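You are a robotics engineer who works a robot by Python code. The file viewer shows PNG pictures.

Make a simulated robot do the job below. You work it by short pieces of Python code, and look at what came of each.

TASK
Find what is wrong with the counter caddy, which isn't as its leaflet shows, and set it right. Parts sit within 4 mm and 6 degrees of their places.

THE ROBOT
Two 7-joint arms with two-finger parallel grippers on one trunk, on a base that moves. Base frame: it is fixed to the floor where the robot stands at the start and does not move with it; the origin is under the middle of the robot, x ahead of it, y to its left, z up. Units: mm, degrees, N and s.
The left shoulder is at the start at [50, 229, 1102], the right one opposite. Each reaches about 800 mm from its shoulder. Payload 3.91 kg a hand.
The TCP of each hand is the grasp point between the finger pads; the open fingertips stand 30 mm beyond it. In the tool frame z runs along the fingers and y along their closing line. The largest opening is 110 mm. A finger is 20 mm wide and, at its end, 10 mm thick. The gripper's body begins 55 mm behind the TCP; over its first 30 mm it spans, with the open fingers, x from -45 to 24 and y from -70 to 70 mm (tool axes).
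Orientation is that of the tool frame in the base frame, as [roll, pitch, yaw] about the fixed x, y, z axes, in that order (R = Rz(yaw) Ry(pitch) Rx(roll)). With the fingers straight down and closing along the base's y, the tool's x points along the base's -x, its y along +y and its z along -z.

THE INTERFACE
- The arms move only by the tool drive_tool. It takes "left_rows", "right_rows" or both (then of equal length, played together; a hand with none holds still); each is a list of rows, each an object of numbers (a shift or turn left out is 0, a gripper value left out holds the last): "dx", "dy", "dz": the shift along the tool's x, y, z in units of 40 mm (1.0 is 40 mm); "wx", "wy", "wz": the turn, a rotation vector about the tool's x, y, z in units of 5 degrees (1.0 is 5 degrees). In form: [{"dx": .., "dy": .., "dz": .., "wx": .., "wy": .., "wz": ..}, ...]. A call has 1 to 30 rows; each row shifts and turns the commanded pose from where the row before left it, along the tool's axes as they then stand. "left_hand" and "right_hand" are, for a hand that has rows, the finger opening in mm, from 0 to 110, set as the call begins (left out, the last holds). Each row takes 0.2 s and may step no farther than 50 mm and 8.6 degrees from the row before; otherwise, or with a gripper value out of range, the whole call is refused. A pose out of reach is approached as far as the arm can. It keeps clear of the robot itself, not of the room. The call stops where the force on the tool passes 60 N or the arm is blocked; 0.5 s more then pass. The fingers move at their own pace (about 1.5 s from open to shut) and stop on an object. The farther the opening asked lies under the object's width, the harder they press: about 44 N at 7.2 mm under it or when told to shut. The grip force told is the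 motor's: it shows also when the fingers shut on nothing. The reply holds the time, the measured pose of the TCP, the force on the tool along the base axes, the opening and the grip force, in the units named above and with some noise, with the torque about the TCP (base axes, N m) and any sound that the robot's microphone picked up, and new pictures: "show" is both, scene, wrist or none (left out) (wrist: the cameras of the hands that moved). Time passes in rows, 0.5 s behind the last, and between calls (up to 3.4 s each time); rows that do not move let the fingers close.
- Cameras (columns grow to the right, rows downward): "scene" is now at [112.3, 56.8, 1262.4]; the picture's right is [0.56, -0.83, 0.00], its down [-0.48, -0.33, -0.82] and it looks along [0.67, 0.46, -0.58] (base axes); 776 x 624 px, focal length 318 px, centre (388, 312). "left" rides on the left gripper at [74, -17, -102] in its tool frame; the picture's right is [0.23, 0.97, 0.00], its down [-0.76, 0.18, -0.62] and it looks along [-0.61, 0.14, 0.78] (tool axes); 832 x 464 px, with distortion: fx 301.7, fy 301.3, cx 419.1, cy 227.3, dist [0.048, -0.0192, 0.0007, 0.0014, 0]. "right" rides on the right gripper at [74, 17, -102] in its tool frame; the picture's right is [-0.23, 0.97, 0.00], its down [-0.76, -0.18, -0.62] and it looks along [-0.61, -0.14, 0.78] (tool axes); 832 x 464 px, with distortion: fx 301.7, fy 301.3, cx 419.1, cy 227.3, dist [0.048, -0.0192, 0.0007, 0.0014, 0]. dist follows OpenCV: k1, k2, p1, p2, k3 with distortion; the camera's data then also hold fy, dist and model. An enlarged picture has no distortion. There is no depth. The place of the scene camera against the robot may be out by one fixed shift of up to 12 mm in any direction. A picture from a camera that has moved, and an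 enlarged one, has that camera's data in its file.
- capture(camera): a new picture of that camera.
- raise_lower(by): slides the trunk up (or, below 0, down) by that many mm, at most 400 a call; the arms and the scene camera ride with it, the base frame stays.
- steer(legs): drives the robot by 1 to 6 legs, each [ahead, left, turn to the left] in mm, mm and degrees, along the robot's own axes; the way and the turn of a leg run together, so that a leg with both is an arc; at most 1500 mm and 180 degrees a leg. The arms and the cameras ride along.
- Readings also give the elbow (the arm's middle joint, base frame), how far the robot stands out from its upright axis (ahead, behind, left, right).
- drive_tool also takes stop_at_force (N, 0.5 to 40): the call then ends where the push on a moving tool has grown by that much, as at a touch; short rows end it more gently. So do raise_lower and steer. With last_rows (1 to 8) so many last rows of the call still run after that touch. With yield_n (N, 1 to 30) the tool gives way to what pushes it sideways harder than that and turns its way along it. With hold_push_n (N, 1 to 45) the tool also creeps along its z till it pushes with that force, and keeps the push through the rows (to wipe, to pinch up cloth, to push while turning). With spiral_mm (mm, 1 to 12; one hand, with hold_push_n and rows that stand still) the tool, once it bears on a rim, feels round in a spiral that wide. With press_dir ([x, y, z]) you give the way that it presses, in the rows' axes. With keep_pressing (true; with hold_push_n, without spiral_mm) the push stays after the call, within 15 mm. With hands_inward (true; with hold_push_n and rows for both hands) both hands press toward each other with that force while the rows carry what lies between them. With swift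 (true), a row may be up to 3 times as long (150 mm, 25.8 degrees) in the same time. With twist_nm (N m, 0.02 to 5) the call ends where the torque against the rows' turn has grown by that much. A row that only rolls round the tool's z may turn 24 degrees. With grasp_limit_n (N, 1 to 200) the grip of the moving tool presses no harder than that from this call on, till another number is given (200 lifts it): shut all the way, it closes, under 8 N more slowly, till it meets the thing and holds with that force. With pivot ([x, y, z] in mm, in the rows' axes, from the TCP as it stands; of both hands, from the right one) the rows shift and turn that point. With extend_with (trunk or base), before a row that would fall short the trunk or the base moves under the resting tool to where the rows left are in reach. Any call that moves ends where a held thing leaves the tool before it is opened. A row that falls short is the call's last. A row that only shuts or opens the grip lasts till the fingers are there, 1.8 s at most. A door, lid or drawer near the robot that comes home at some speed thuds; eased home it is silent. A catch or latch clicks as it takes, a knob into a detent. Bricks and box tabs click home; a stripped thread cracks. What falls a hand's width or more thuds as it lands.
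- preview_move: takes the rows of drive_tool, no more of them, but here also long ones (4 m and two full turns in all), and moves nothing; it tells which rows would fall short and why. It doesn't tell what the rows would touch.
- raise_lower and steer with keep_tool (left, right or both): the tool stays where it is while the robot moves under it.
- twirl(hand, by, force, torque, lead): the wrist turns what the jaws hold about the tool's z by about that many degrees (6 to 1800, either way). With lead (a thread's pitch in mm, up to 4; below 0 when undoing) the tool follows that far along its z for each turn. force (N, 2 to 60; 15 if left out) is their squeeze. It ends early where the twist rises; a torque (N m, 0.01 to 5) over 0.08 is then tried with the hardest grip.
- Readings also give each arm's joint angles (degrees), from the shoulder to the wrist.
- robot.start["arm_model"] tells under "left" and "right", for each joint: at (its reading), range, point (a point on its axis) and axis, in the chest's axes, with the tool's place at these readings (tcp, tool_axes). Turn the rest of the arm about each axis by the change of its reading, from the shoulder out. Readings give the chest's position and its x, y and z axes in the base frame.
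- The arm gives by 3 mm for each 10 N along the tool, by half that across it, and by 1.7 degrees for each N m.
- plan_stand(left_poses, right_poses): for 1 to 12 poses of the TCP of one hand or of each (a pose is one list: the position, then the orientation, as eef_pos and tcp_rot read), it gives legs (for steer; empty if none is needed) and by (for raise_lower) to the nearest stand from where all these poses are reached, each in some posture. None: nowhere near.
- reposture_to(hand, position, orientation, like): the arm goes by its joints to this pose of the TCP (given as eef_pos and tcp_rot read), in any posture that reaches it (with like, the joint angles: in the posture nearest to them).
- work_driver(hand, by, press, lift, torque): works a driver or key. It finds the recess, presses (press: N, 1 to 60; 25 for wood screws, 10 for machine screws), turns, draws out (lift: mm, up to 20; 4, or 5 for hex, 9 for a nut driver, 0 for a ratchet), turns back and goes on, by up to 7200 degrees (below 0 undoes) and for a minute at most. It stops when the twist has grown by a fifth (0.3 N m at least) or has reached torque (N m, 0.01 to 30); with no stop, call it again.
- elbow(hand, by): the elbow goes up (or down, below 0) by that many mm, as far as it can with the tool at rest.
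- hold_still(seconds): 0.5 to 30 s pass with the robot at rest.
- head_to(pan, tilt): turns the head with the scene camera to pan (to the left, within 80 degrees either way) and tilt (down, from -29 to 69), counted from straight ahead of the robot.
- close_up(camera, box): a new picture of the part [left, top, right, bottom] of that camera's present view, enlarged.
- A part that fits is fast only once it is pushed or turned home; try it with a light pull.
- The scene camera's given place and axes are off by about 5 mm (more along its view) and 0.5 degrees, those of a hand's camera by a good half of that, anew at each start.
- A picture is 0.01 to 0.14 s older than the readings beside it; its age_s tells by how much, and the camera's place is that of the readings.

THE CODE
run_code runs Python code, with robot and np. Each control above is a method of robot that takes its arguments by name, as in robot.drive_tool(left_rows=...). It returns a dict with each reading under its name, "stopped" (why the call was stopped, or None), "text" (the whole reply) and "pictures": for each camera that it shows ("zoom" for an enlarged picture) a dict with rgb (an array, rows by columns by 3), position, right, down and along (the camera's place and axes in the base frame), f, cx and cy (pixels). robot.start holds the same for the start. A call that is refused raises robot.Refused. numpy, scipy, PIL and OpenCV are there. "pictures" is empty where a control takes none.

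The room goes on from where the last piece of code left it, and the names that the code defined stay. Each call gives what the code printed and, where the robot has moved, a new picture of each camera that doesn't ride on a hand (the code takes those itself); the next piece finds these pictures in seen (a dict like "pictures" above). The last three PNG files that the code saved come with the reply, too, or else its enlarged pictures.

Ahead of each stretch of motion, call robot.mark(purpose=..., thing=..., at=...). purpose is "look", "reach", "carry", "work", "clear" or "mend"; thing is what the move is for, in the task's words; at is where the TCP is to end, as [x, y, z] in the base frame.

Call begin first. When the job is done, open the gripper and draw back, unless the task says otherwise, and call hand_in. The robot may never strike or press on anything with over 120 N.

Request:
begin()

```text
The code runs in /workdir/runs/start0.
time: 0.0
left_eef_pos: [322.8, 487.5, 1080.9]
left_tcp_rot: [-179.9, 0.0, 179.9]
left_contact_force: [0.0, 0.8, -0.4]
left_ft_torque: [-0.01, 0.01, 0.02]
left_width: 110.0
left_gripper_force: 0.0
left_joint angles: [21.1, 108.3, -4.5, 102.6, 110.9, -102.7, 10.8]
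left_elbow: [33.4, 522.2, 1200.4]
right_eef_pos: [349.4, 46.3, 1047.2]
right_tcp_rot: [180.0, 0.0, 179.9]
right_contact_force: [-1.2, 0.4, 0.5]
right_ft_torque: [0.02, 0.01, 0.0]
right_width: 109.9
right_gripper_force: 0.0
right_joint angles: [126.7, 6.9, -102.7, 98.5, -54.4, 78.9, -96.2]
right_elbow: [300.9, -249.6, 1281.8]
trunk travel left (down, up): [-322.0, 181.0]
robot x, y, heading: [3.5, -1.7, -0.3]
stands out: [394.0, 295.0, 586.0, 300.0]
chest position: [0.9, -0.7, 1102.3]
chest axes: [[1.0, 0.0, 0.0], [0.0, 1.0, 0.0], [0.0, 0.0, 1.0]]
head pan, tilt: [34.3, 35.3]
at 0 s; pictures: scene
```

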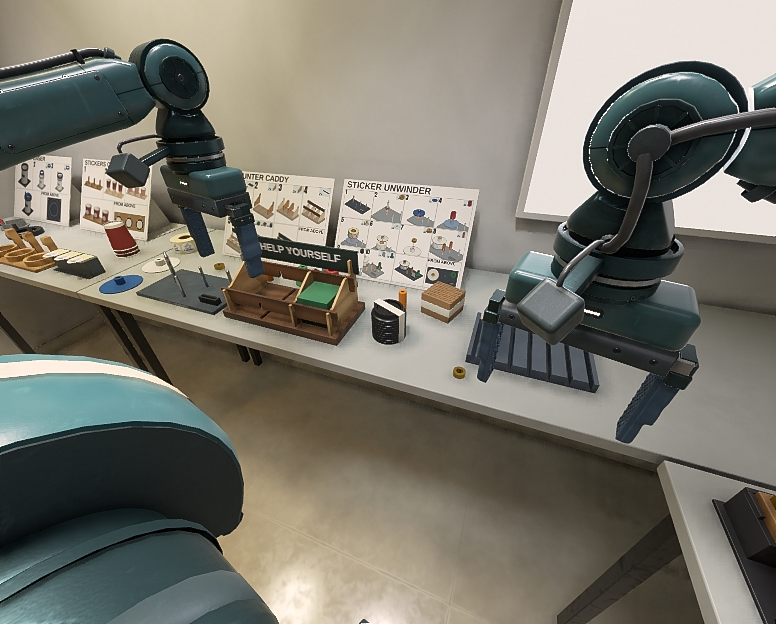

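```python
from PIL import Image
def save(p,name):
    Image.fromarray(p['rgb']).save(name)
print(robot.start.keys())
r=robot.close_up(camera='scene',box=[210,220,380,356]); z1=r['pictures']['zoom']; save(z1,'a.png')
print({k:v for k,v in z1.items() if k!='rgb'}, z1['rgb'].shape)
r=robot.close_up(camera='scene',box=[225,165,345,261]); z2=r['pictures']['zoom']; save(z2,'b.png')
r=robot.capture(camera='left'); l0=r['pictures']['left']; save(l0,'c.png')
print({k:v for k,v in l0.items() if k!='rgb'})
```

```text
dict_keys(['stopped', 'text', 'time', 'left_eef_pos', 'left_tcp_rot', 'left_contact_force', 'left_ft_torque', 'left_width', 'left_gripper_force', 'left_joint angles', 'left_elbow', 'right_eef_pos', 'right_tcp_rot', 'right_contact_force', 'right_ft_torque', 'right_width', 'right_gripper_force', 'right_joint angles', 'right_elbow', 'trunk travel left (down, up)', 'robot x, y, heading', 'stands out', 'chest position', 'chest axes', 'head pan, tilt', 'pictures', 'arm_model'])
{'position': array([ 112.3,   56.8, 1262.4]), 'right': array([ 0.5641, -0.8257,  0.    ]), 'down': array([-0.4773, -0.3261, -0.816 ]), 'along': array([ 0.6738,  0.4603, -0.5781]), 'f': 1452.4, 'cx': 812.5, 'cy': 421.6, 'age_s': 0.099} (624, 776, 3)
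{'position': array([ 250.1,  469.6, 1183.5]), 'right': array([-2.270e-01,  9.739e-01,  2.000e-04]), 'down': array([0.7613, 0.1774, 0.6238]), 'along': array([ 0.6074,  0.1418, -0.7816]), 'f': 301.7, 'cx': 419.1, 'cy': 227.3, 'fy': 301.3, 'dist': array([ 0.048 , -0.0192,  0.0007,  0.0014,  0.    ]), 'model': 'radial', 'age_s': 0.085}
at 0 s; pictures: a.png, b.png, c.png
```

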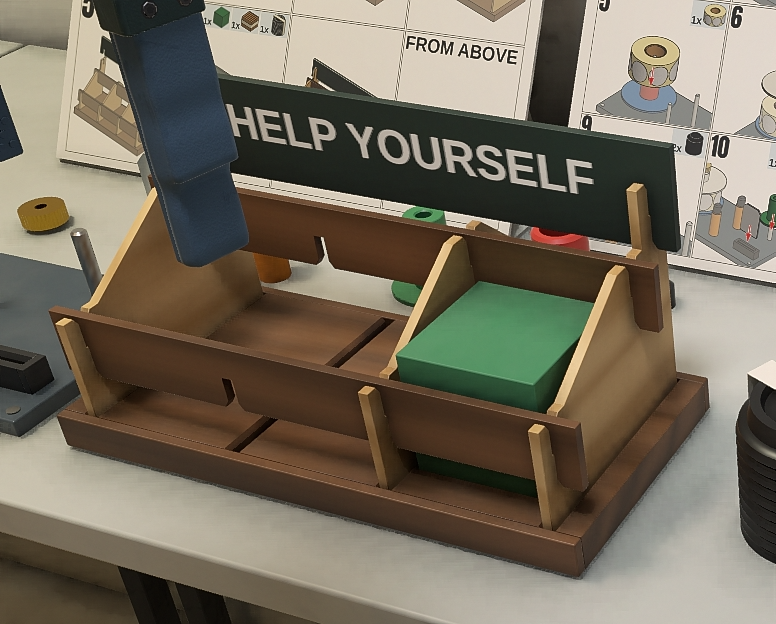

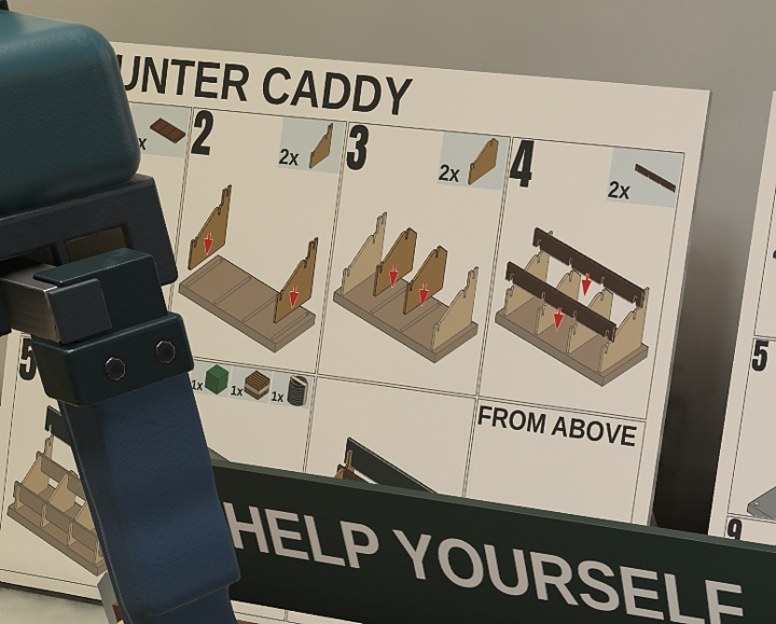

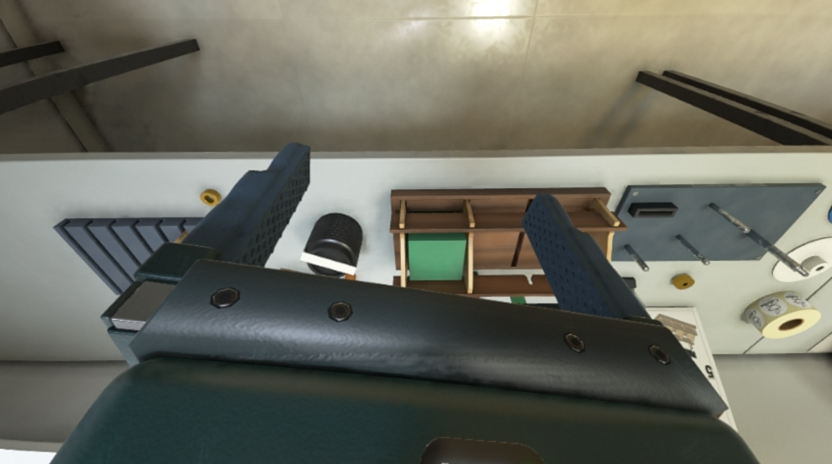

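```python
r=robot.capture(camera='right'); r0=r['pictures']['right']; save(r0,'a.png')
print({k:v for k,v in r0.items() if k!='rgb'})
r=robot.close_up(camera='scene',box=[350,250,620,420]); z3=r['pictures']['zoom']; save(z3,'b.png')
r=robot.close_up(camera='left',box=[370,160,650,320]); z4=r['pictures']['zoom']; save(z4,'c.png')
s0=robot.start['pictures']['scene']
print({k:v for k,v in s0.items() if k!='rgb'})
print(robot.start['arm_model'])
```

```text
{'position': array([ 276. ,   62.1, 1148.9]), 'right': array([ 0.2275,  0.9738, -0.0019]), 'down': array([ 0.7607, -0.1764,  0.6246]), 'along': array([ 0.6079, -0.1436, -0.781 ]), 'f': 301.7, 'cx': 419.1, 'cy': 227.3, 'fy': 301.3, 'dist': array([ 0.048 , -0.0192,  0.0007,  0.0014,  0.    ]), 'model': 'radial', 'age_s': 0.095}
{'position': array([ 112.3,   56.8, 1262.4]), 'right': array([ 0.5641, -0.8257,  0.    ]), 'down': array([-0.4773, -0.3261, -0.816 ]), 'along': array([ 0.6738,  0.4603, -0.5781]), 'f': 318.2, 'cx': 388.0, 'cy': 312.0, 'age_s': 0.099}
{'left': {'at': [21.14, 108.28, -4.5, 102.61, 110.93, -102.67, 10.8], 'range': [[-66.0, 170.0], [-23.0, 147.0], [-147.0, 147.0], [2.0, 144.0], [-164.0, 164.0], [-115.0, 115.0], [-172.0, 172.0]], 'point': [[50.0, 164.6, 0.0], [50.0, 229.0, 0.0], [39.5, 317.3, 27.2], [34.1, 523.9, 96.5], [128.0, 524.9, 124.5], [323.5, 487.5, 169.2], [323.5, 487.5, 114.2]], 'axis': [[0.0, -1.0, 0.0], [0.9327, 0.0, 0.3606], [0.1131, -0.9495, -0.2925], [0.2682, 0.3127, -0.9112], [-0.9583, 0.1833, -0.2191], [-0.1878, -0.9822, -0.0003], [0.0001, -0.0004, 1.0]], 'slides': [False, False, False, False, False, False, False], 'tcp': [323.5, 487.6, -20.8], 'tool_axes': [[-1.0, 0.0005, 0.0001], [0.0005, 1.0, 0.0004], [-0.0001, 0.0004, -1.0]]}, 'right': {'at': [126.68, 6.93, -102.67, 98.48, -54.43, 78.92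, -96.18], 'range': [[-66.0, 170.0], [-23.0, 147.0], [-147.0, 147.0], [2.0, 144.0], [-164.0, 164.0], [-115.0, 115.0], [-172.0, 172.0]], 'point': [[50.0, -164.6, 0.0], [50.0, -229.0, 0.0], [124.0, -240.2, 55.1], [301.3, -247.0, 181.7], [327.9, -152.9, 174.7], [349.4, 46.2, 135.5], [349.4, 46.2, 80.5]], 'axis': [[0.0, -1.0, 0.0], [0.5973, 0.0, -0.802], [0.7961, -0.1206, 0.593], [-0.5616, 0.2178, 0.7983], [0.1056, 0.9757, -0.1919], [-0.9942, 0.1076, 0.0], [0.0, 0.0003, -1.0]], 'slides': [False, False, False, False, False, False, False], 'tcp': [349.4, 46.2, -54.5], 'tool_axes': [[-1.0, 0.0, 0.0], [0.0, 1.0, 0.0003], [0.0, 0.0003, -1.0]]}}
at 0 s; pictures: a.png, b.png, c.png
```

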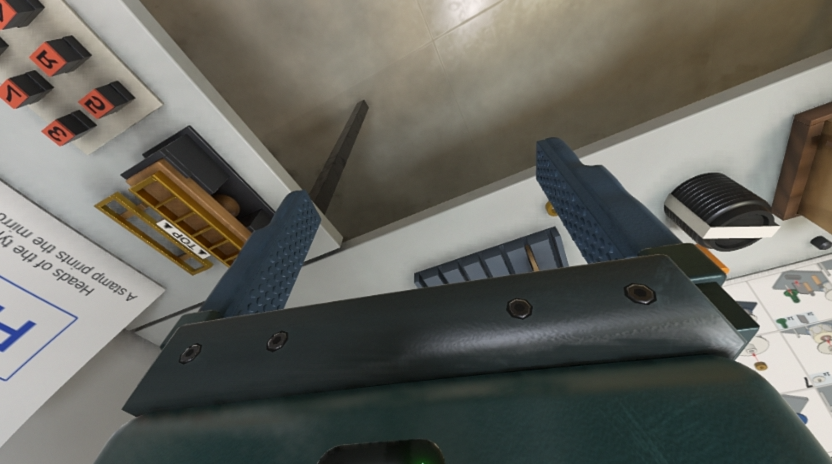

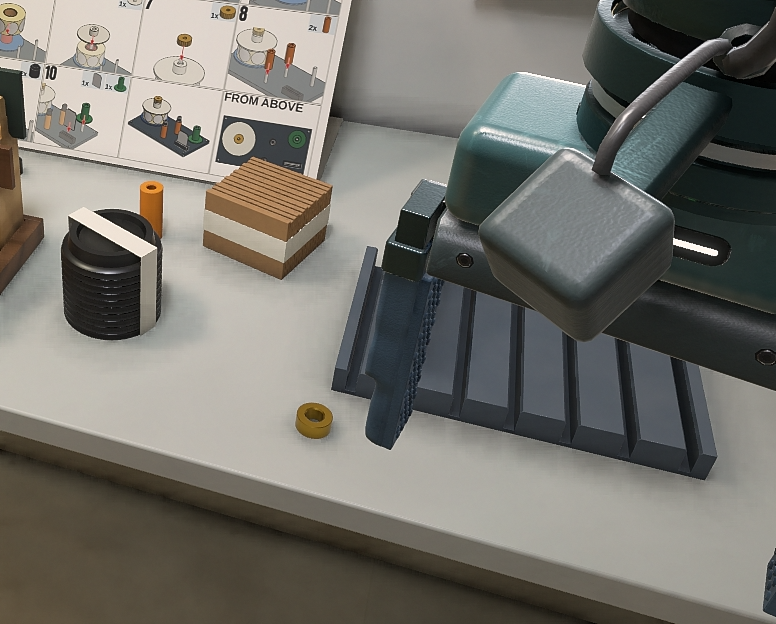

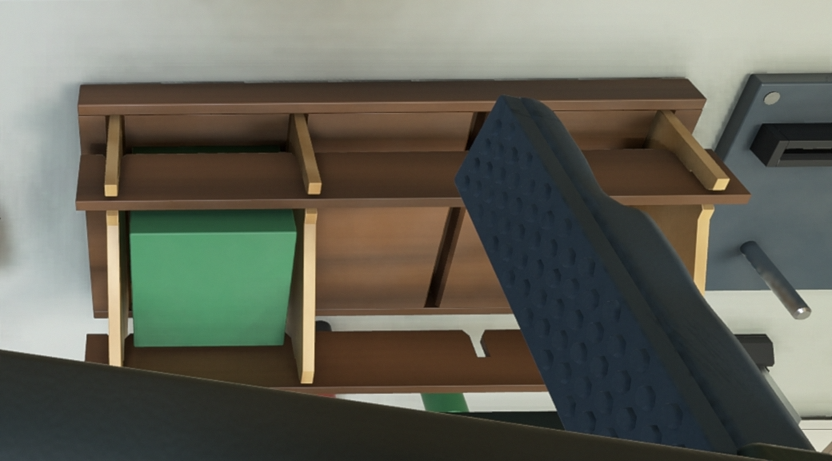

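```python
import cv2
from scipy.spatial.transform import Rotation as Rot
np.set_printoptions(precision=1,suppress=True)
def ray(p,u,v):
    if 'dist' in p and p.get('dist') is not None:
        K=np.array([[p['f'],0,p['cx']],[0,p.get('fy',p['f']),p['cy']],[0,0,1]])
        x,y=cv2.undistortPoints(np.array([[[u,v]]],float),K,np.array(p['dist'],float))[0,0]
    else:
        x=(u-p['cx'])/p['f']; y=(v-p['cy'])/p.get('fy',p['f'])
    d=np.array(p['right'])*x+np.array(p['down'])*y+np.array(p['along'])
    return np.array(p['position'],float), d/np.linalg.norm(d)
def onplane(p,u,v,val,ax=2):
    o,d=ray(p,u,v); return o+d*(val-o[ax])/d[ax]
def tri(*obs):
    A=np.zeros((3,3));b=np.zeros(3);rs=[]
    for p,u,v in obs:
        o,d=ray(p,u,v);M=np.eye(3)-np.outer(d,d);A+=M;b+=M@o;rs.append((o,M))
    X=np.linalg.solve(A,b)
    return X,[round(float(np.linalg.norm(M@(X-o))),1) for o,M in rs]
def proj(p,X):
    X=np.atleast_2d(X)-np.array(p['position'])
    c=np.stack([X@p['right'],X@p['down'],X@p['along']],1)
    x=c[:,0]/c[:,2];y=c[:,1]/c[:,2]
    if 'dist' in p and p.get('dist') is not None:
        k1,k2,p1,p2,k3=p['dist'];r2=x*x+y*y;s=1+k1*r2+k2*r2**2+k3*r2**3
        x,y=x*s+2*p1*x*y+p2*(r2+2*x*x),y*s+p1*(r2+2*y*y)+2*p2*x*y
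    return np.stack([x*p['f']+p['cx'],y*p.get('fy',p['f'])+p['cy']],1)
print({k:v for k,v in z4.items() if k!='rgb'})
print('base FR bottom',tri((z1,581,577),(z4,80,85)))
print('base FR top',tri((z1,583,543),(z4,78,106)))
print('base FL bottom',tri((z1,70,448),(z4,686,78)))
print('base FL top',tri((z1,58,417),(z4,705,99)))
print('front rail R top',tri((z1,580,424),(z4,76,202)))
print('front rail L top',tri((z1,49,311),(z4,750,195)))
print('div front post',tri((z1,367,390),(z4,314,188)))
print('div peak',tri((z1,455,239),(z4,307,378)))
r=robot.close_up(camera='right',box=[400,190,600,302]); z5=r['pictures']['zoom']; save(z5,'a.png')
r=robot.close_up(camera='left',box=[40,180,240,292]); z6=r['pictures']['zoom']; save(z6,'b.png')
r=robot.close_up(camera='scene',box=[300,230,375,290]); z7=r['pictures']['zoom']; save(z7,'c.png')
```

```text
{'position': array([ 250.1,  469.6, 1183.5]), 'right': array([-0.2,  1. ,  0. ]), 'down': array([0.8, 0.2, 0.6]), 'along': array([ 0.6,  0.1, -0.8]), 'f': 871.5, 'cx': 161.0, 'cy': 194.1, 'age_s': 0.085}
base FR bottom (array([519.5, 484. , 751.7]), [1.4, 1.4])
base FR top (array([522.8, 484.3, 771.2]), [2.8, 2.8])
base FL bottom (array([443.1, 832.7, 737.6]), [2.5, 2.5])
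base FL top (array([442.8, 832.5, 761. ]), [2.4, 2.4])
front rail R top (array([537.7, 491. , 836.3]), [2.2, 2.2])
front rail L top (array([462.1, 838.9, 823.2]), [2.0, 2.0])
div front post (array([502.5, 608.6, 832.9]), [1.3, 1.3])
div peak (array([598.8, 633. , 873.3]), [0.2, 0.2])
at 0 s; pictures: a.png, b.png, c.png
```

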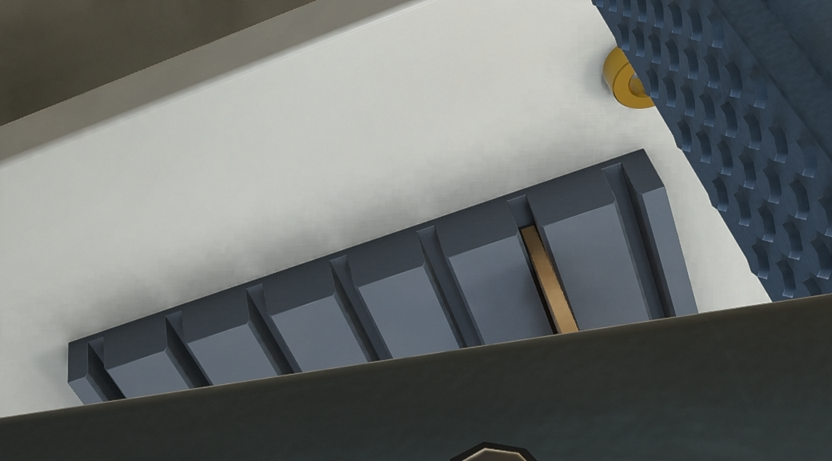

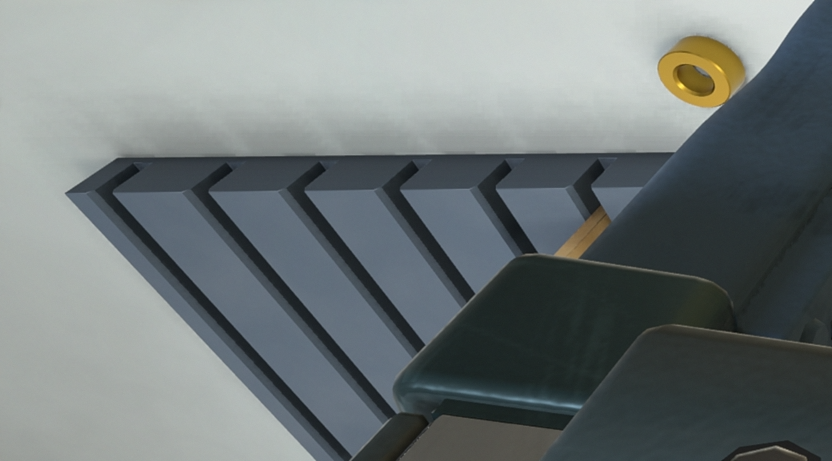

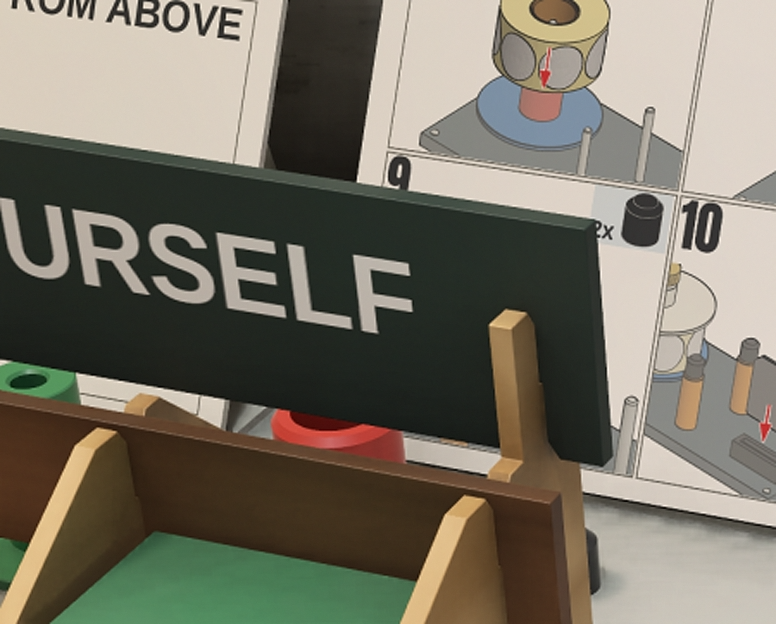

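```python
print('rack FL bottom',tri((z5,643,149),(z3,331,391)))
print('rack FR bottom',tri((z5,69,343),(z3,708,479),(z6,118,158)))
print('rack FR bottom hands',tri((z5,69,343),(z6,118,158)))
print('rack FR top',tri((z5,68,380),(z3,717,459),(z6,66,193)))
print('ring',tri((z3,314,413),(z6,694,80)))
ZT=750
e1=onplane(l0,20,160,ZT);e2=onplane(l0,800,153,ZT);print('edge',e1,e2,np.degrees(np.arctan2(*(e1-e2)[:2]*[1,-1])))
e3=onplane(s0,80,293,ZT);e4=onplane(s0,660,455,ZT);print('edge',e3,e4,np.degrees(np.arctan2(*(e4-e3)[:2]*[1,-1])))
TH=np.radians(12.8)
U=np.array([np.cos(TH),np.sin(TH),0]);V=np.array([-np.sin(TH),np.cos(TH),0]);Z=np.array([0,0,1.])
def uv(X): return np.array([X@U,X@V,X[2]])
def W(u,v,z): return U*u+V*v+Z*z
for n,X in dict(e1=e1,e2=e2,e3=e3,e4=e4,back=onplane(s0,500,272,ZT),othercorner=onplane(s0,662,461,ZT),
  rackFL=onplane(z3,331,391,ZT),rackFR=onplane(z3,708,479,ZT),rackBL=onplane(z3,367,247,ZT+22),
  lids=onplane(z3,112,305,ZT),sleevesF=onplane(z3,283,278,ZT),sleevesL=onplane(z3,203,245,ZT),sleevesR=onplane(z3,327,233,ZT),
  cFR=onplane(z1,581,577,ZT),cFL=onplane(z1,70,448,ZT),cBR=onplane(z1,708,408,ZT),leafL=onplane(z1,58,160,ZT),
  leg1=onplane(l0,640,75,0),leg2=onplane(l0,197,45,0),leg3=onplane(s0,255,363,0)).items():
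    print(n,X,uv(X))
```

```text
rack FL bottom (array([587.4, 191. , 804.1]), [0.9, 0.9])
rack FR bottom (array([693.5, -45.6, 760.6]), [6.8, 4.8, 2.2])
rack FR bottom hands (array([691.3, -44.5, 759.5]), [4.4, 4.4])
rack FR top (array([692.1, -44.8, 783.5]), [6.3, 2.9, 3.5])
ring (array([592.4, 202.5, 771.2]), [1.1, 1.1])
edge [596.6 -77.9 750. ] [ 318.6 1069.8  750. ] 13.614696280513744
edge [ 263.6 1294.8  750. ] [ 622.9 -155.8  750. ] 13.912640210310471
e1 [596.6 -77.9 750. ] [ 564.5 -208.1  750. ]
e2 [ 318.6 1069.8  750. ] [547.7 972.7 750. ]
e3 [ 263.6 1294.8  750. ] [ 543.9 1204.2  750. ]
e4 [ 622.9 -155.8  750. ] [ 572.9 -290.   750. ]
back [1117.   283.8  750. ] [1152.1   29.3  750. ]
othercorner [ 611.8 -158.5  750. ] [ 561.5 -290.1  750. ]
rackFL [644.5 207.6 750. ] [674.5  59.7 750. ]
rackFR [713.  -49.8 750. ] [ 684.2 -206.5  750. ]
rackBL [817.1 249.2 772. ] [852.   61.9 772. ]
lids [635.9 411.5 750. ] [711.3 260.4 750. ]
sleevesF [757.7 303.3 750. ] [806.1 127.9 750. ]
sleevesL [762.1 390.5 750. ] [829.7 211.9 750. ]
sleevesR [849.2 299.4 750. ] [894.5 103.8 750. ]
cFR [522.6 485.7 750. ] [617.2 357.9 750. ]
cFL [437.9 814.2 750. ] [607.4 697.  750. ]
cBR [685.1 526.4 750. ] [784.7 361.5 750. ]
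leafL [ 667.  1183.5  750. ] [ 912.6 1006.3  750. ]
leg1 [ 326.7 1282.6    0. ] [ 602.7 1178.3    0. ]
leg2 [ 580.  -213.6    0. ] [ 518.2 -336.7    0. ]
leg3 [ 756.1 1398.     0. ] [1047.  1195.8    0. ]
at 0 s; pictures: none, as the robot has not moved
```

```python
TH=np.radians(14.2)
U=np.array([np.cos(TH),np.sin(TH),0]);V=np.array([-np.sin(TH),np.cos(TH),0])
def P(u,v,z,yaw): return [float(a) for a in W(u,v,z)]+[180,0,float((180+14.2+yaw+180)%360-180)]
rp=[P(765,0,860,0),P(765,-50,810,0),P(850,140,790,0),P(710,565,860,0),P(710,565,1000,0),P(650,513,840,-90),P(750,513,880,-90),P(700,615,830,0),P(700,615,980,0)]
lp=[P(785,513,950,-90),P(750,513,880,-90),P(650,513,840,-90)]
r=robot.plan_stand(left_poses=lp,right_poses=rp); print(r)
for z in (0,200,400,700): print(onplane(s0,365,620,z))
```

```text
{'stopped': None, 'text': 'legs: [[225.0, 525.0, 0.0], [0.0, 0.0, 15.0]]\nby: 100.0', 'legs': [[225.0, 525.0, 0.0], [0.0, 0.0, 15.0]], 'by': 100.0, 'pictures': {}}
[270.1 245.4   0. ]
[245.1 215.5 200. ]
[220.1 185.6 400. ]
[182.6 140.8 700. ]
at 0 s; pictures: scene
```

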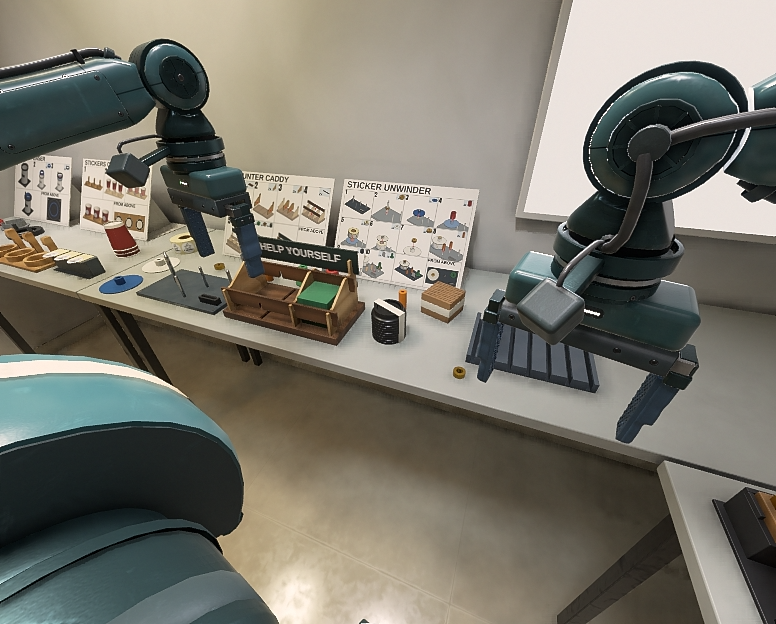

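```python
from scipy.optimize import least_squares
AM=robot.start['arm_model']
def fk(h,q,allp=False):
    m=AM[h];R=np.eye(3);t=np.zeros(3);pts=[]
    for i in range(7):
        a=np.array(m['axis'][i]);p=np.array(m['point'][i])
        pts.append(R@p+t)
        Ri=Rot.from_rotvec(a*np.radians(q[i]-m['at'][i])).as_matrix()
        t=R@(p-Ri@p)+t;R=R@Ri
    X=R@np.array(m['tcp'])+t;Rt=R@np.array(m['tool_axes']).T
    return (X,Rt,pts) if allp else (X,Rt)
def Rdown(yaw): return Rot.from_euler('xyz',[180,0,180+yaw],degrees=True).as_matrix()
def ik(h,X,R,q0,marg=6):
    rg=np.array(AM[h]['range']);mid=rg.mean(1);hw=(rg[:,1]-rg[:,0])/2
    def f(q):
        x,r=fk(h,q)
        return np.r_[x-X,Rot.from_matrix(r@R.T).as_rotvec()*300,0.5*((q-mid)/hw)**2]
    s=least_squares(f,np.clip(q0,rg[:,0]+marg+.1,rg[:,1]-marg-.1),bounds=(rg[:,0]+marg,rg[:,1]-marg),max_nfev=60)
    return s.x,np.linalg.norm(s.fun[:6])
rp=[(765,0,860,0),(765,0,1000,0),(765,-90,810,0),(850,140,790,0),(710,565,860,0),(710,565,1000,0),(650,513,840,90),(750,513,880,90),(700,615,830,0),(700,615,980,0)]
lp=[(785,513,950,-90),(785,513,1050,-90),(750,513,880,-90),(650,513,840,-90),(715,245,820,-45)]
for (u0,v0,zc) in [(330,430,1102),(330,430,1170),(350,420,1170)]:
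    print(u0,v0,zc)
    for h,ps in (('right',rp),('left',lp)):
        for p in ps:
            q,e=ik(h,np.array(p[:3])-[u0,v0,zc],Rdown(p[3]),np.array(AM[h]['at']))
            print('  ',h,p,q.round(0),round(e,1))
```

```text
330 430 1102
   right (765, 0, 860, 0) [  82.   74.  -90.   96.  -93.   83. -158.] 0.0
   right (765, 0, 1000, 0) [ 102.   73.  -89.   95.  -86.  102. -158.] 0.0
   right (765, -90, 810, 0) [  97.   75. -117.   86.  -90.   69. -166.] 27.1
   right (850, 140, 790, 0) [  79.   47.  -95.   81.  -96.   76. -145.] 0.0
   right (710, 565, 860, 0) [  91.   -9. -101.   80.  -87.   79.  -91.] 0.0
   right (710, 565, 1000, 0) [110.  -9. -95.  78. -69.  86. -95.] 0.0
   right (650, 513, 840, 90) [  94.   -2. -107.  102.  -90.   73. -166.] 6.6
   right (750, 513, 880, 90) [  99.    0. -106.   97.  -90.   73. -166.] 68.6
   right (700, 615, 830, 0) [  76.  -17.  -90.   69. -104.   89.  -94.] 5.2
   right (700, 615, 980, 0) [102. -17. -90.  70. -78.  90. -93.] 4.9
   left (785, 513, 950, -90) [-60. 141.  63. 112. 109. -69. -25.] 70.4
   left (785, 513, 1050, -90) [-60. 141.  78. 105. 114. -84. -26.] 62.3
   left (750, 513, 880, -90) [-60. 141.  54. 119. 103. -58. -20.] 76.7
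   left (650, 513, 840, -90) [-60. 141.  48. 135.  92. -53.  -3.] 71.1
   left (715, 245, 820, -45) [-60. 141.  58. 131.  98. -43.  40.] 301.7
330 430 1170
   right (765, 0, 860, 0) [  70.   72.  -87.   93.  -97.   75. -159.] 0.0
   right (765, 0, 1000, 0) [  94.   75.  -91.   97.  -89.   92. -158.] 0.0
   right (765, -90, 810, 0) [  87.   71. -118.   81.  -90.   59. -166.] 27.9
   right (850, 140, 790, 0) [  71.   43.  -95.   74.  -99.   69. -147.] 0.0
   right (710, 565, 860, 0) [  81.  -10. -103.   76.  -96.   77.  -92.] 0.0
   right (710, 565, 1000, 0) [101.  -9. -98.  80. -77.  82. -92.] 0.0
   right (650, 513, 840, 90) [  94.   -7. -120.   97.  -90.   59. -166.] 4.4
   right (750, 513, 880, 90) [ 100.   -5. -120.   94.  -90.   59. -166.] 62.8
   right (700, 615, 830, 0) [  65.  -17.  -90.   65. -115.   86.  -97.] 8.5
   right (700, 615, 980, 0) [ 90. -17. -90.  71. -90.  90. -92.] 4.2
   left (785, 513, 950, -90) [-60. 141.  53. 115. 105. -58. -25.] 88.6
   left (785, 513, 1050, -90) [-60. 141.  68. 110. 111. -74. -25.] 65.3
   left (750, 513, 880, -90) [-60. 141.  44. 121.  97. -48. -19.] 105.5
   left (650, 513, 840, -90) [ 64.  33. -91. 121.  63. -88.  -2.] 0.0
   left (715, 245, 820, -45) [ 64. -17. -90.  62.  65. -84.  35.] 11.9
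350 420 1170
   right (765, 0, 860, 0) [  78.   74.  -98.   98.  -96.   72. -155.] 0.0
   right (765, 0, 1000, 0) [  90.   78.  -87.  103.  -89.   94. -155.] 0.0
   right (765, -90, 810, 0) [  89.   73. -121.   85.  -90.   58. -166.] 18.4
   right (850, 140, 790, 0) [  71.   45.  -95.   81. -101.   69. -142.] 0.0
   right (710, 565, 860, 0) [  81.  -12. -103.   78.  -97.   77.  -89.] 0.0
   right (710, 565, 1000, 0) [102. -11. -98.  82. -77.  82. -89.] 0.0
   right (650, 513, 840, 90) [  83.   -4. -110.   98. -100.   72. -165.] 0.0
   right (750, 513, 880, 90) [  98.   -5. -117.   94.  -90.   61. -166.] 52.4
   right (700, 615, 830, 0) [  63.  -17.  -90.   69. -117.   87.  -94.] 14.2
   right (700, 615, 980, 0) [ 90. -17. -90.  75. -90.  89. -88.] 11.6
   left (785, 513, 950, -90) [-60. 141.  53. 117. 104. -59. -23.] 73.9
   left (785, 513, 1050, -90) [-60. 141.  68. 112. 110. -75. -23.] 49.9
   left (750, 513, 880, -90) [-60. 141.  43. 124.  96. -48. -17.] 92.7
   left (650, 513, 840, -90) [ 54.  35. -83. 125.  58. -95.  -3.] 0.0
   left (715, 245, 820, -45) [ 63. -17. -90.  65.  63. -86.  38.] 0.2
at 0 s; pictures: none, as the robot has not moved
```

```python
robot.mark(purpose='reach',thing='counter caddy',at=[float(a) for a in W(681,468,1047)])
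r=robot.steer(legs=[[274,462,14.5]]); print(r['text'])
sA=r['pictures']['scene']; save(sA,'a.png')
robot.mark(purpose='look',thing='counter caddy and its leaflet',at=[float(a) for a in r['right_eef_pos']])
r=robot.head_to(pan=0,tilt=48); ST=r
s1=r['pictures']['scene']
print({k:v for k,v in s1.items() if k!='rgb'})
```

```text
time: 4.7
left_eef_pos: [405.8, 1046.3, 1081.2]
left_tcp_rot: [180.0, 0.1, -165.5]
left_contact_force: [0.0, 0.5, -0.2]
left_ft_torque: [0.02, -0.02, -0.02]
left_width: 110.0
left_gripper_force: 0.2
left_joint angles: [21.1, 108.3, -4.5, 102.6, 110.9, -102.7, 10.8]
left_elbow: [118.5, 1007.2, 1196.5]
right_eef_pos: [540.6, 624.2, 1046.3]
right_tcp_rot: [-180.0, 0.0, -165.6]
right_contact_force: [0.4, -0.6, -0.3]
right_ft_torque: [0.03, 0.02, -0.02]
right_width: 109.9
right_gripper_force: 0.0
right_joint angles: [126.7, 6.9, -102.7, 98.5, -54.4, 78.9, -96.2]
right_elbow: [569.4, 329.8, 1282.9]
trunk travel left (down, up): [-322.0, 181.0]
robot x, y, heading: [213.5, 495.1, 14.3]
stands out: [394.0, 295.0, 586.0, 300.0]
chest position: [214.8, 492.5, 1100.8]
chest axes: [[0.9685, 0.2489, 0.0003], [-0.2489, 0.9685, 0.0004], [-0.0002, -0.0004, 1.0]]
head pan, tilt: [34.3, 35.3]
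{'position': array([ 329. ,  523. , 1241.4]), 'right': array([ 0.2, -1. ,  0. ]), 'down': array([-0.7, -0.2, -0.7]), 'along': array([ 0.6,  0.2, -0.7]), 'f': 318.2, 'cx': 388.0, 'cy': 312.0, 'age_s': 0.099}
at 6 s; pictures: scene, a.png
```

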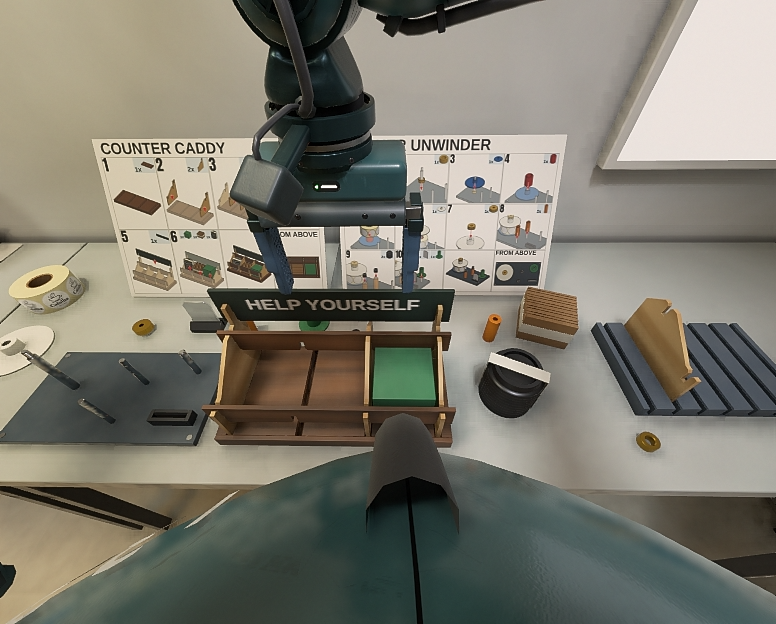

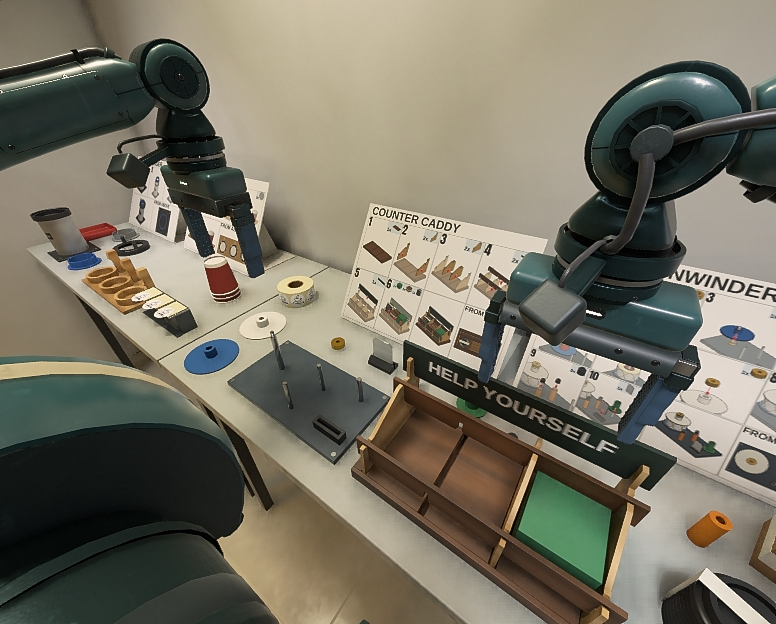

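```python
def zoom(cam,box,name=None):
    p=robot.close_up(camera=cam,box=[int(b) for b in box])['pictures']['zoom']
    if name: save(p,name)
    return p
za=zoom('scene',[115,215,230,305],'a.png')
zb=zoom('scene',[220,215,330,303],'b.png')
zdiv=zoom('scene',[580,280,760,425],'c.png')
```

```text
at 6 s; pictures: a.png, b.png, c.png
```

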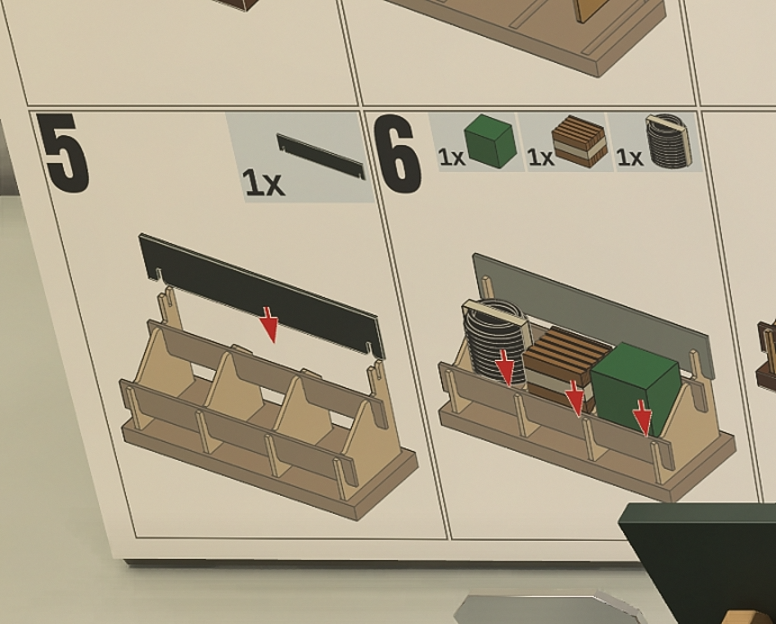

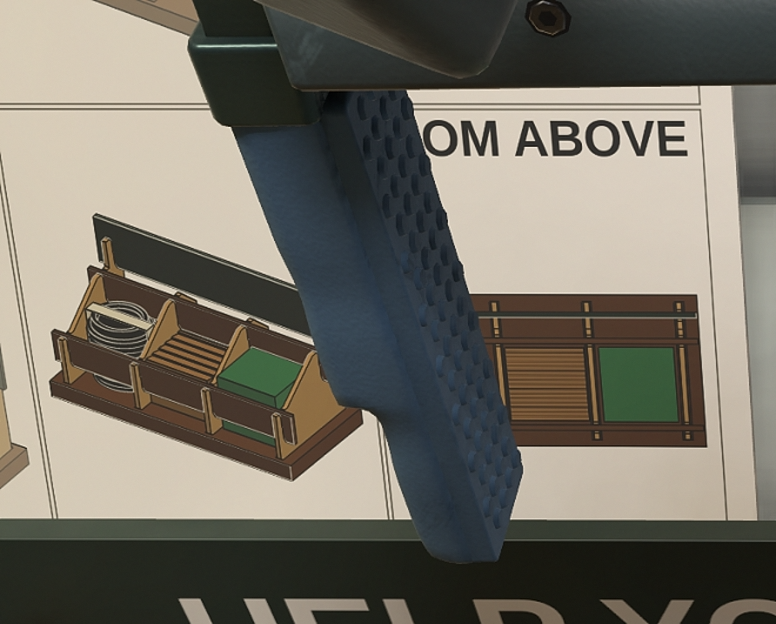

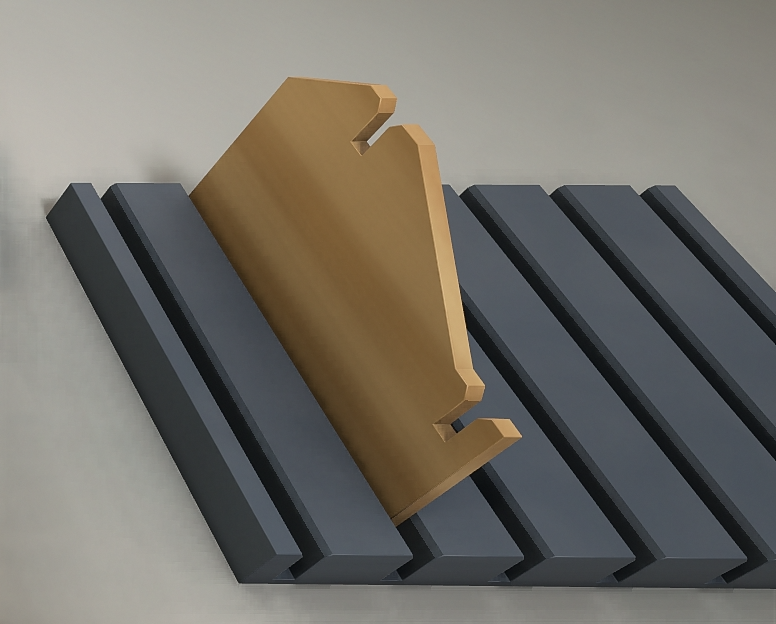

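```python
zL=zoom('scene',[190,280,340,400],'a.png')
zR=zoom('scene',[340,280,490,400],'b.png')
r1=robot.capture(camera='right')['pictures']['right']; save(r1,'c.png')
```

```text
at 6 s; pictures: a.png, b.png, c.png
```

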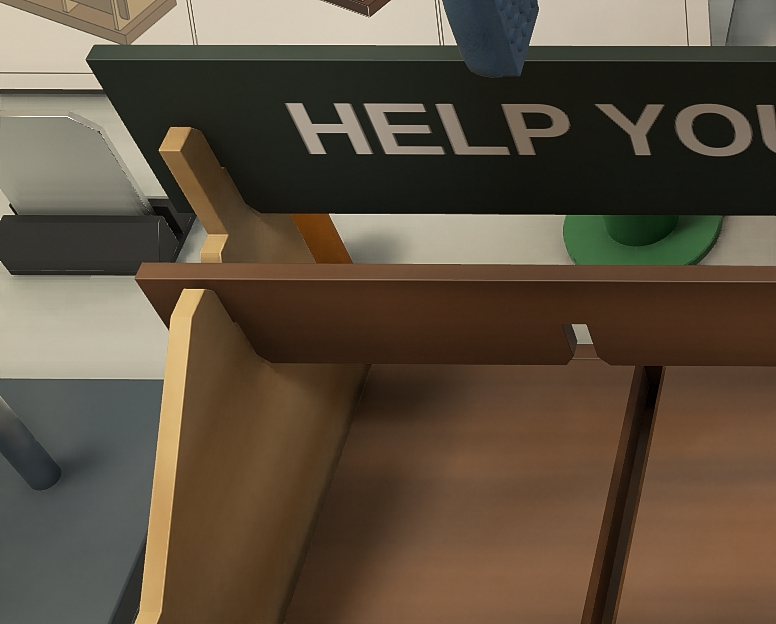

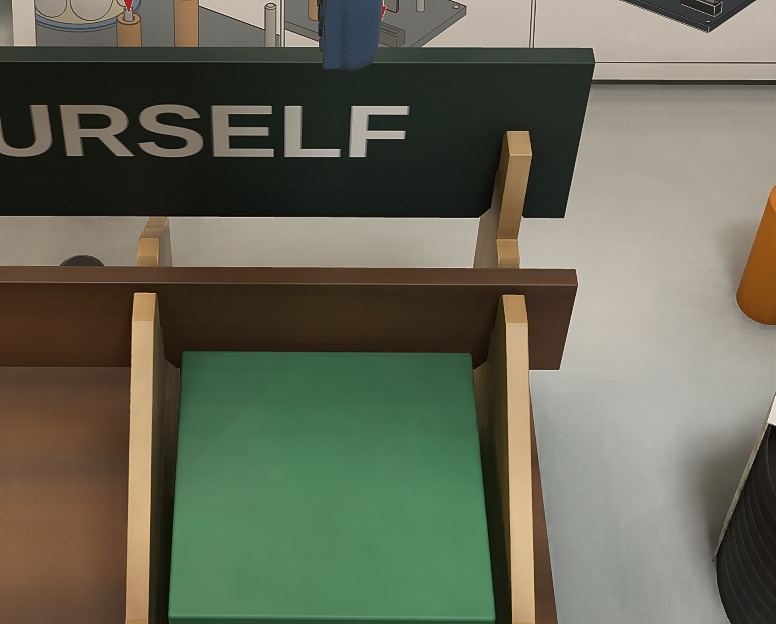

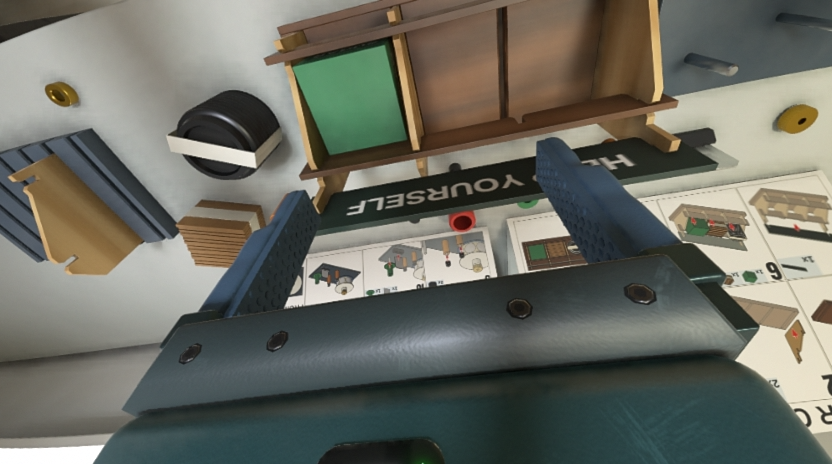

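```python
rR=zoom('right',[240,0,480,240],'a.png')
rL=zoom('right',[480,50,740,195],'b.png')
rD=zoom('right',[0,120,290,282],'c.png')
```

```text
at 6 s; pictures: a.png, b.png, c.png
```

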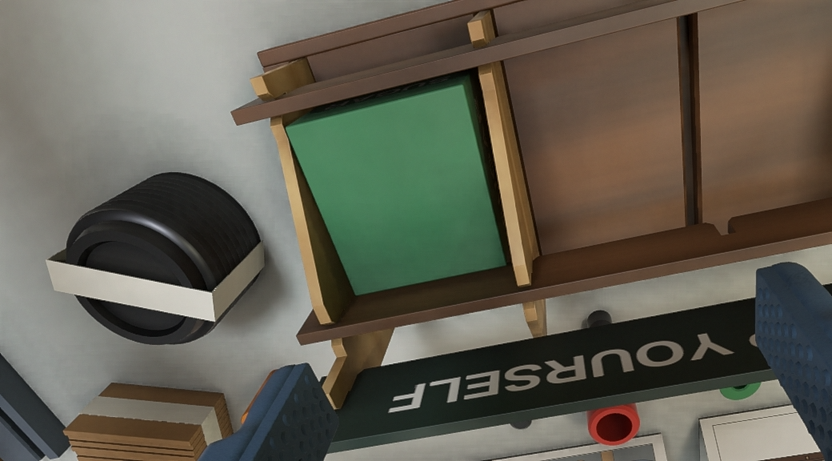

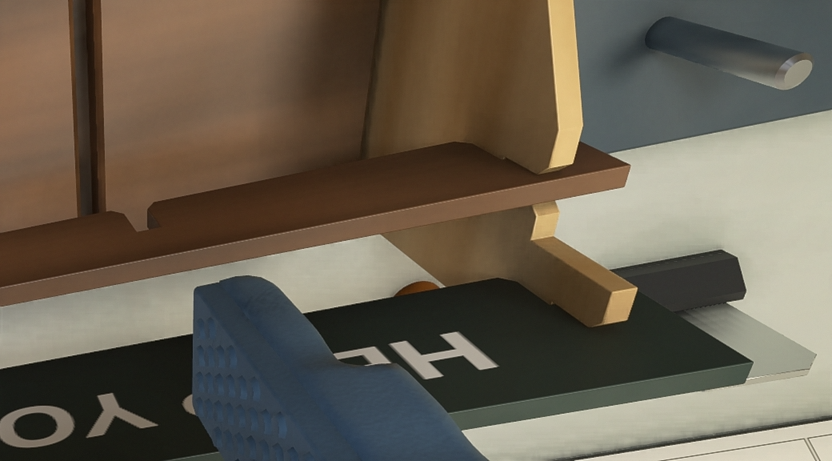

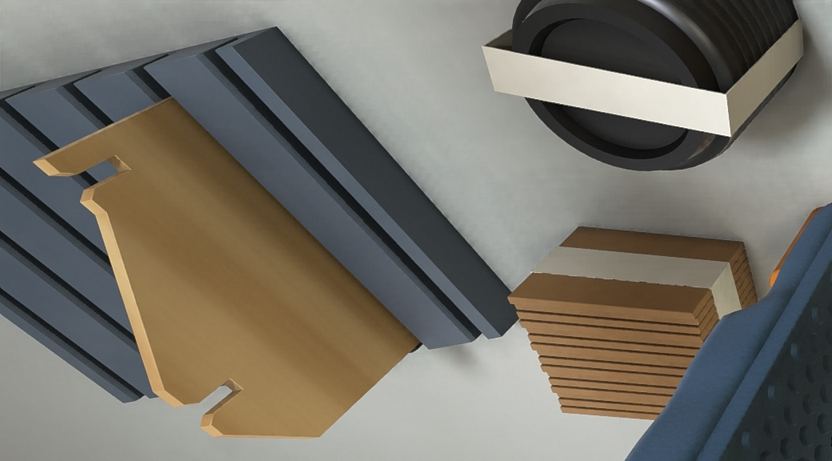

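```python
zLF=zoom('scene',[190,340,340,460],'a.png')
zRF=zoom('scene',[340,340,490,460],'b.png')
l1=robot.capture(camera='left')['pictures']['left']; save(l1,'c.png')
```

```text
at 6 s; pictures: a.png, b.png, c.png
```

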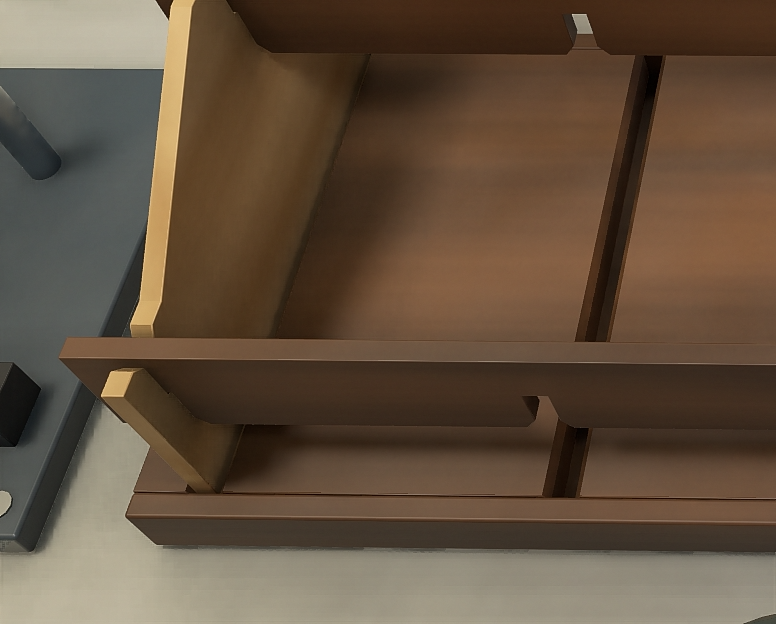

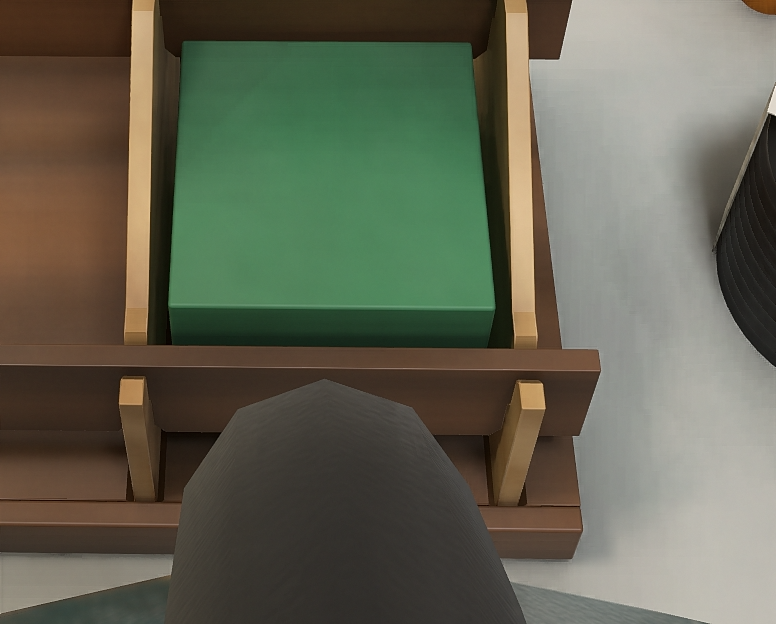

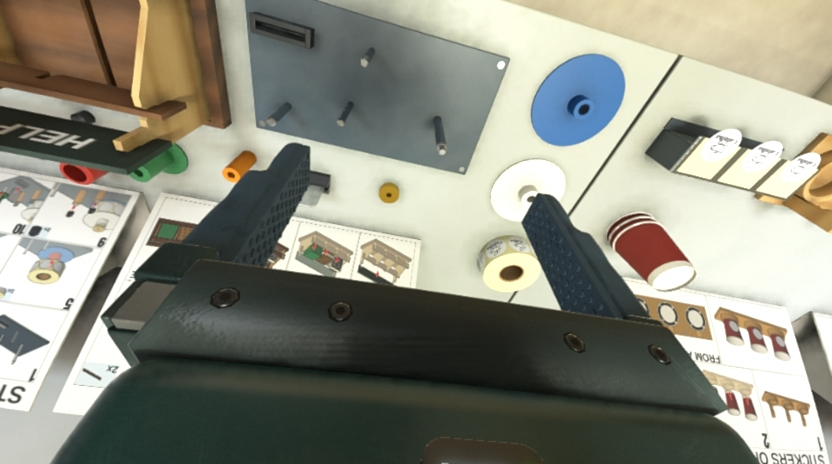

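```python
lL=zoom('left',[0,20,290,182],'a.png')
rLeaf=zoom('right',[510,225,610,281],'b.png')
zC=zoom('scene',[450,280,625,421],'c.png')
```

```text
at 6 s; pictures: a.png, b.png, c.png
```

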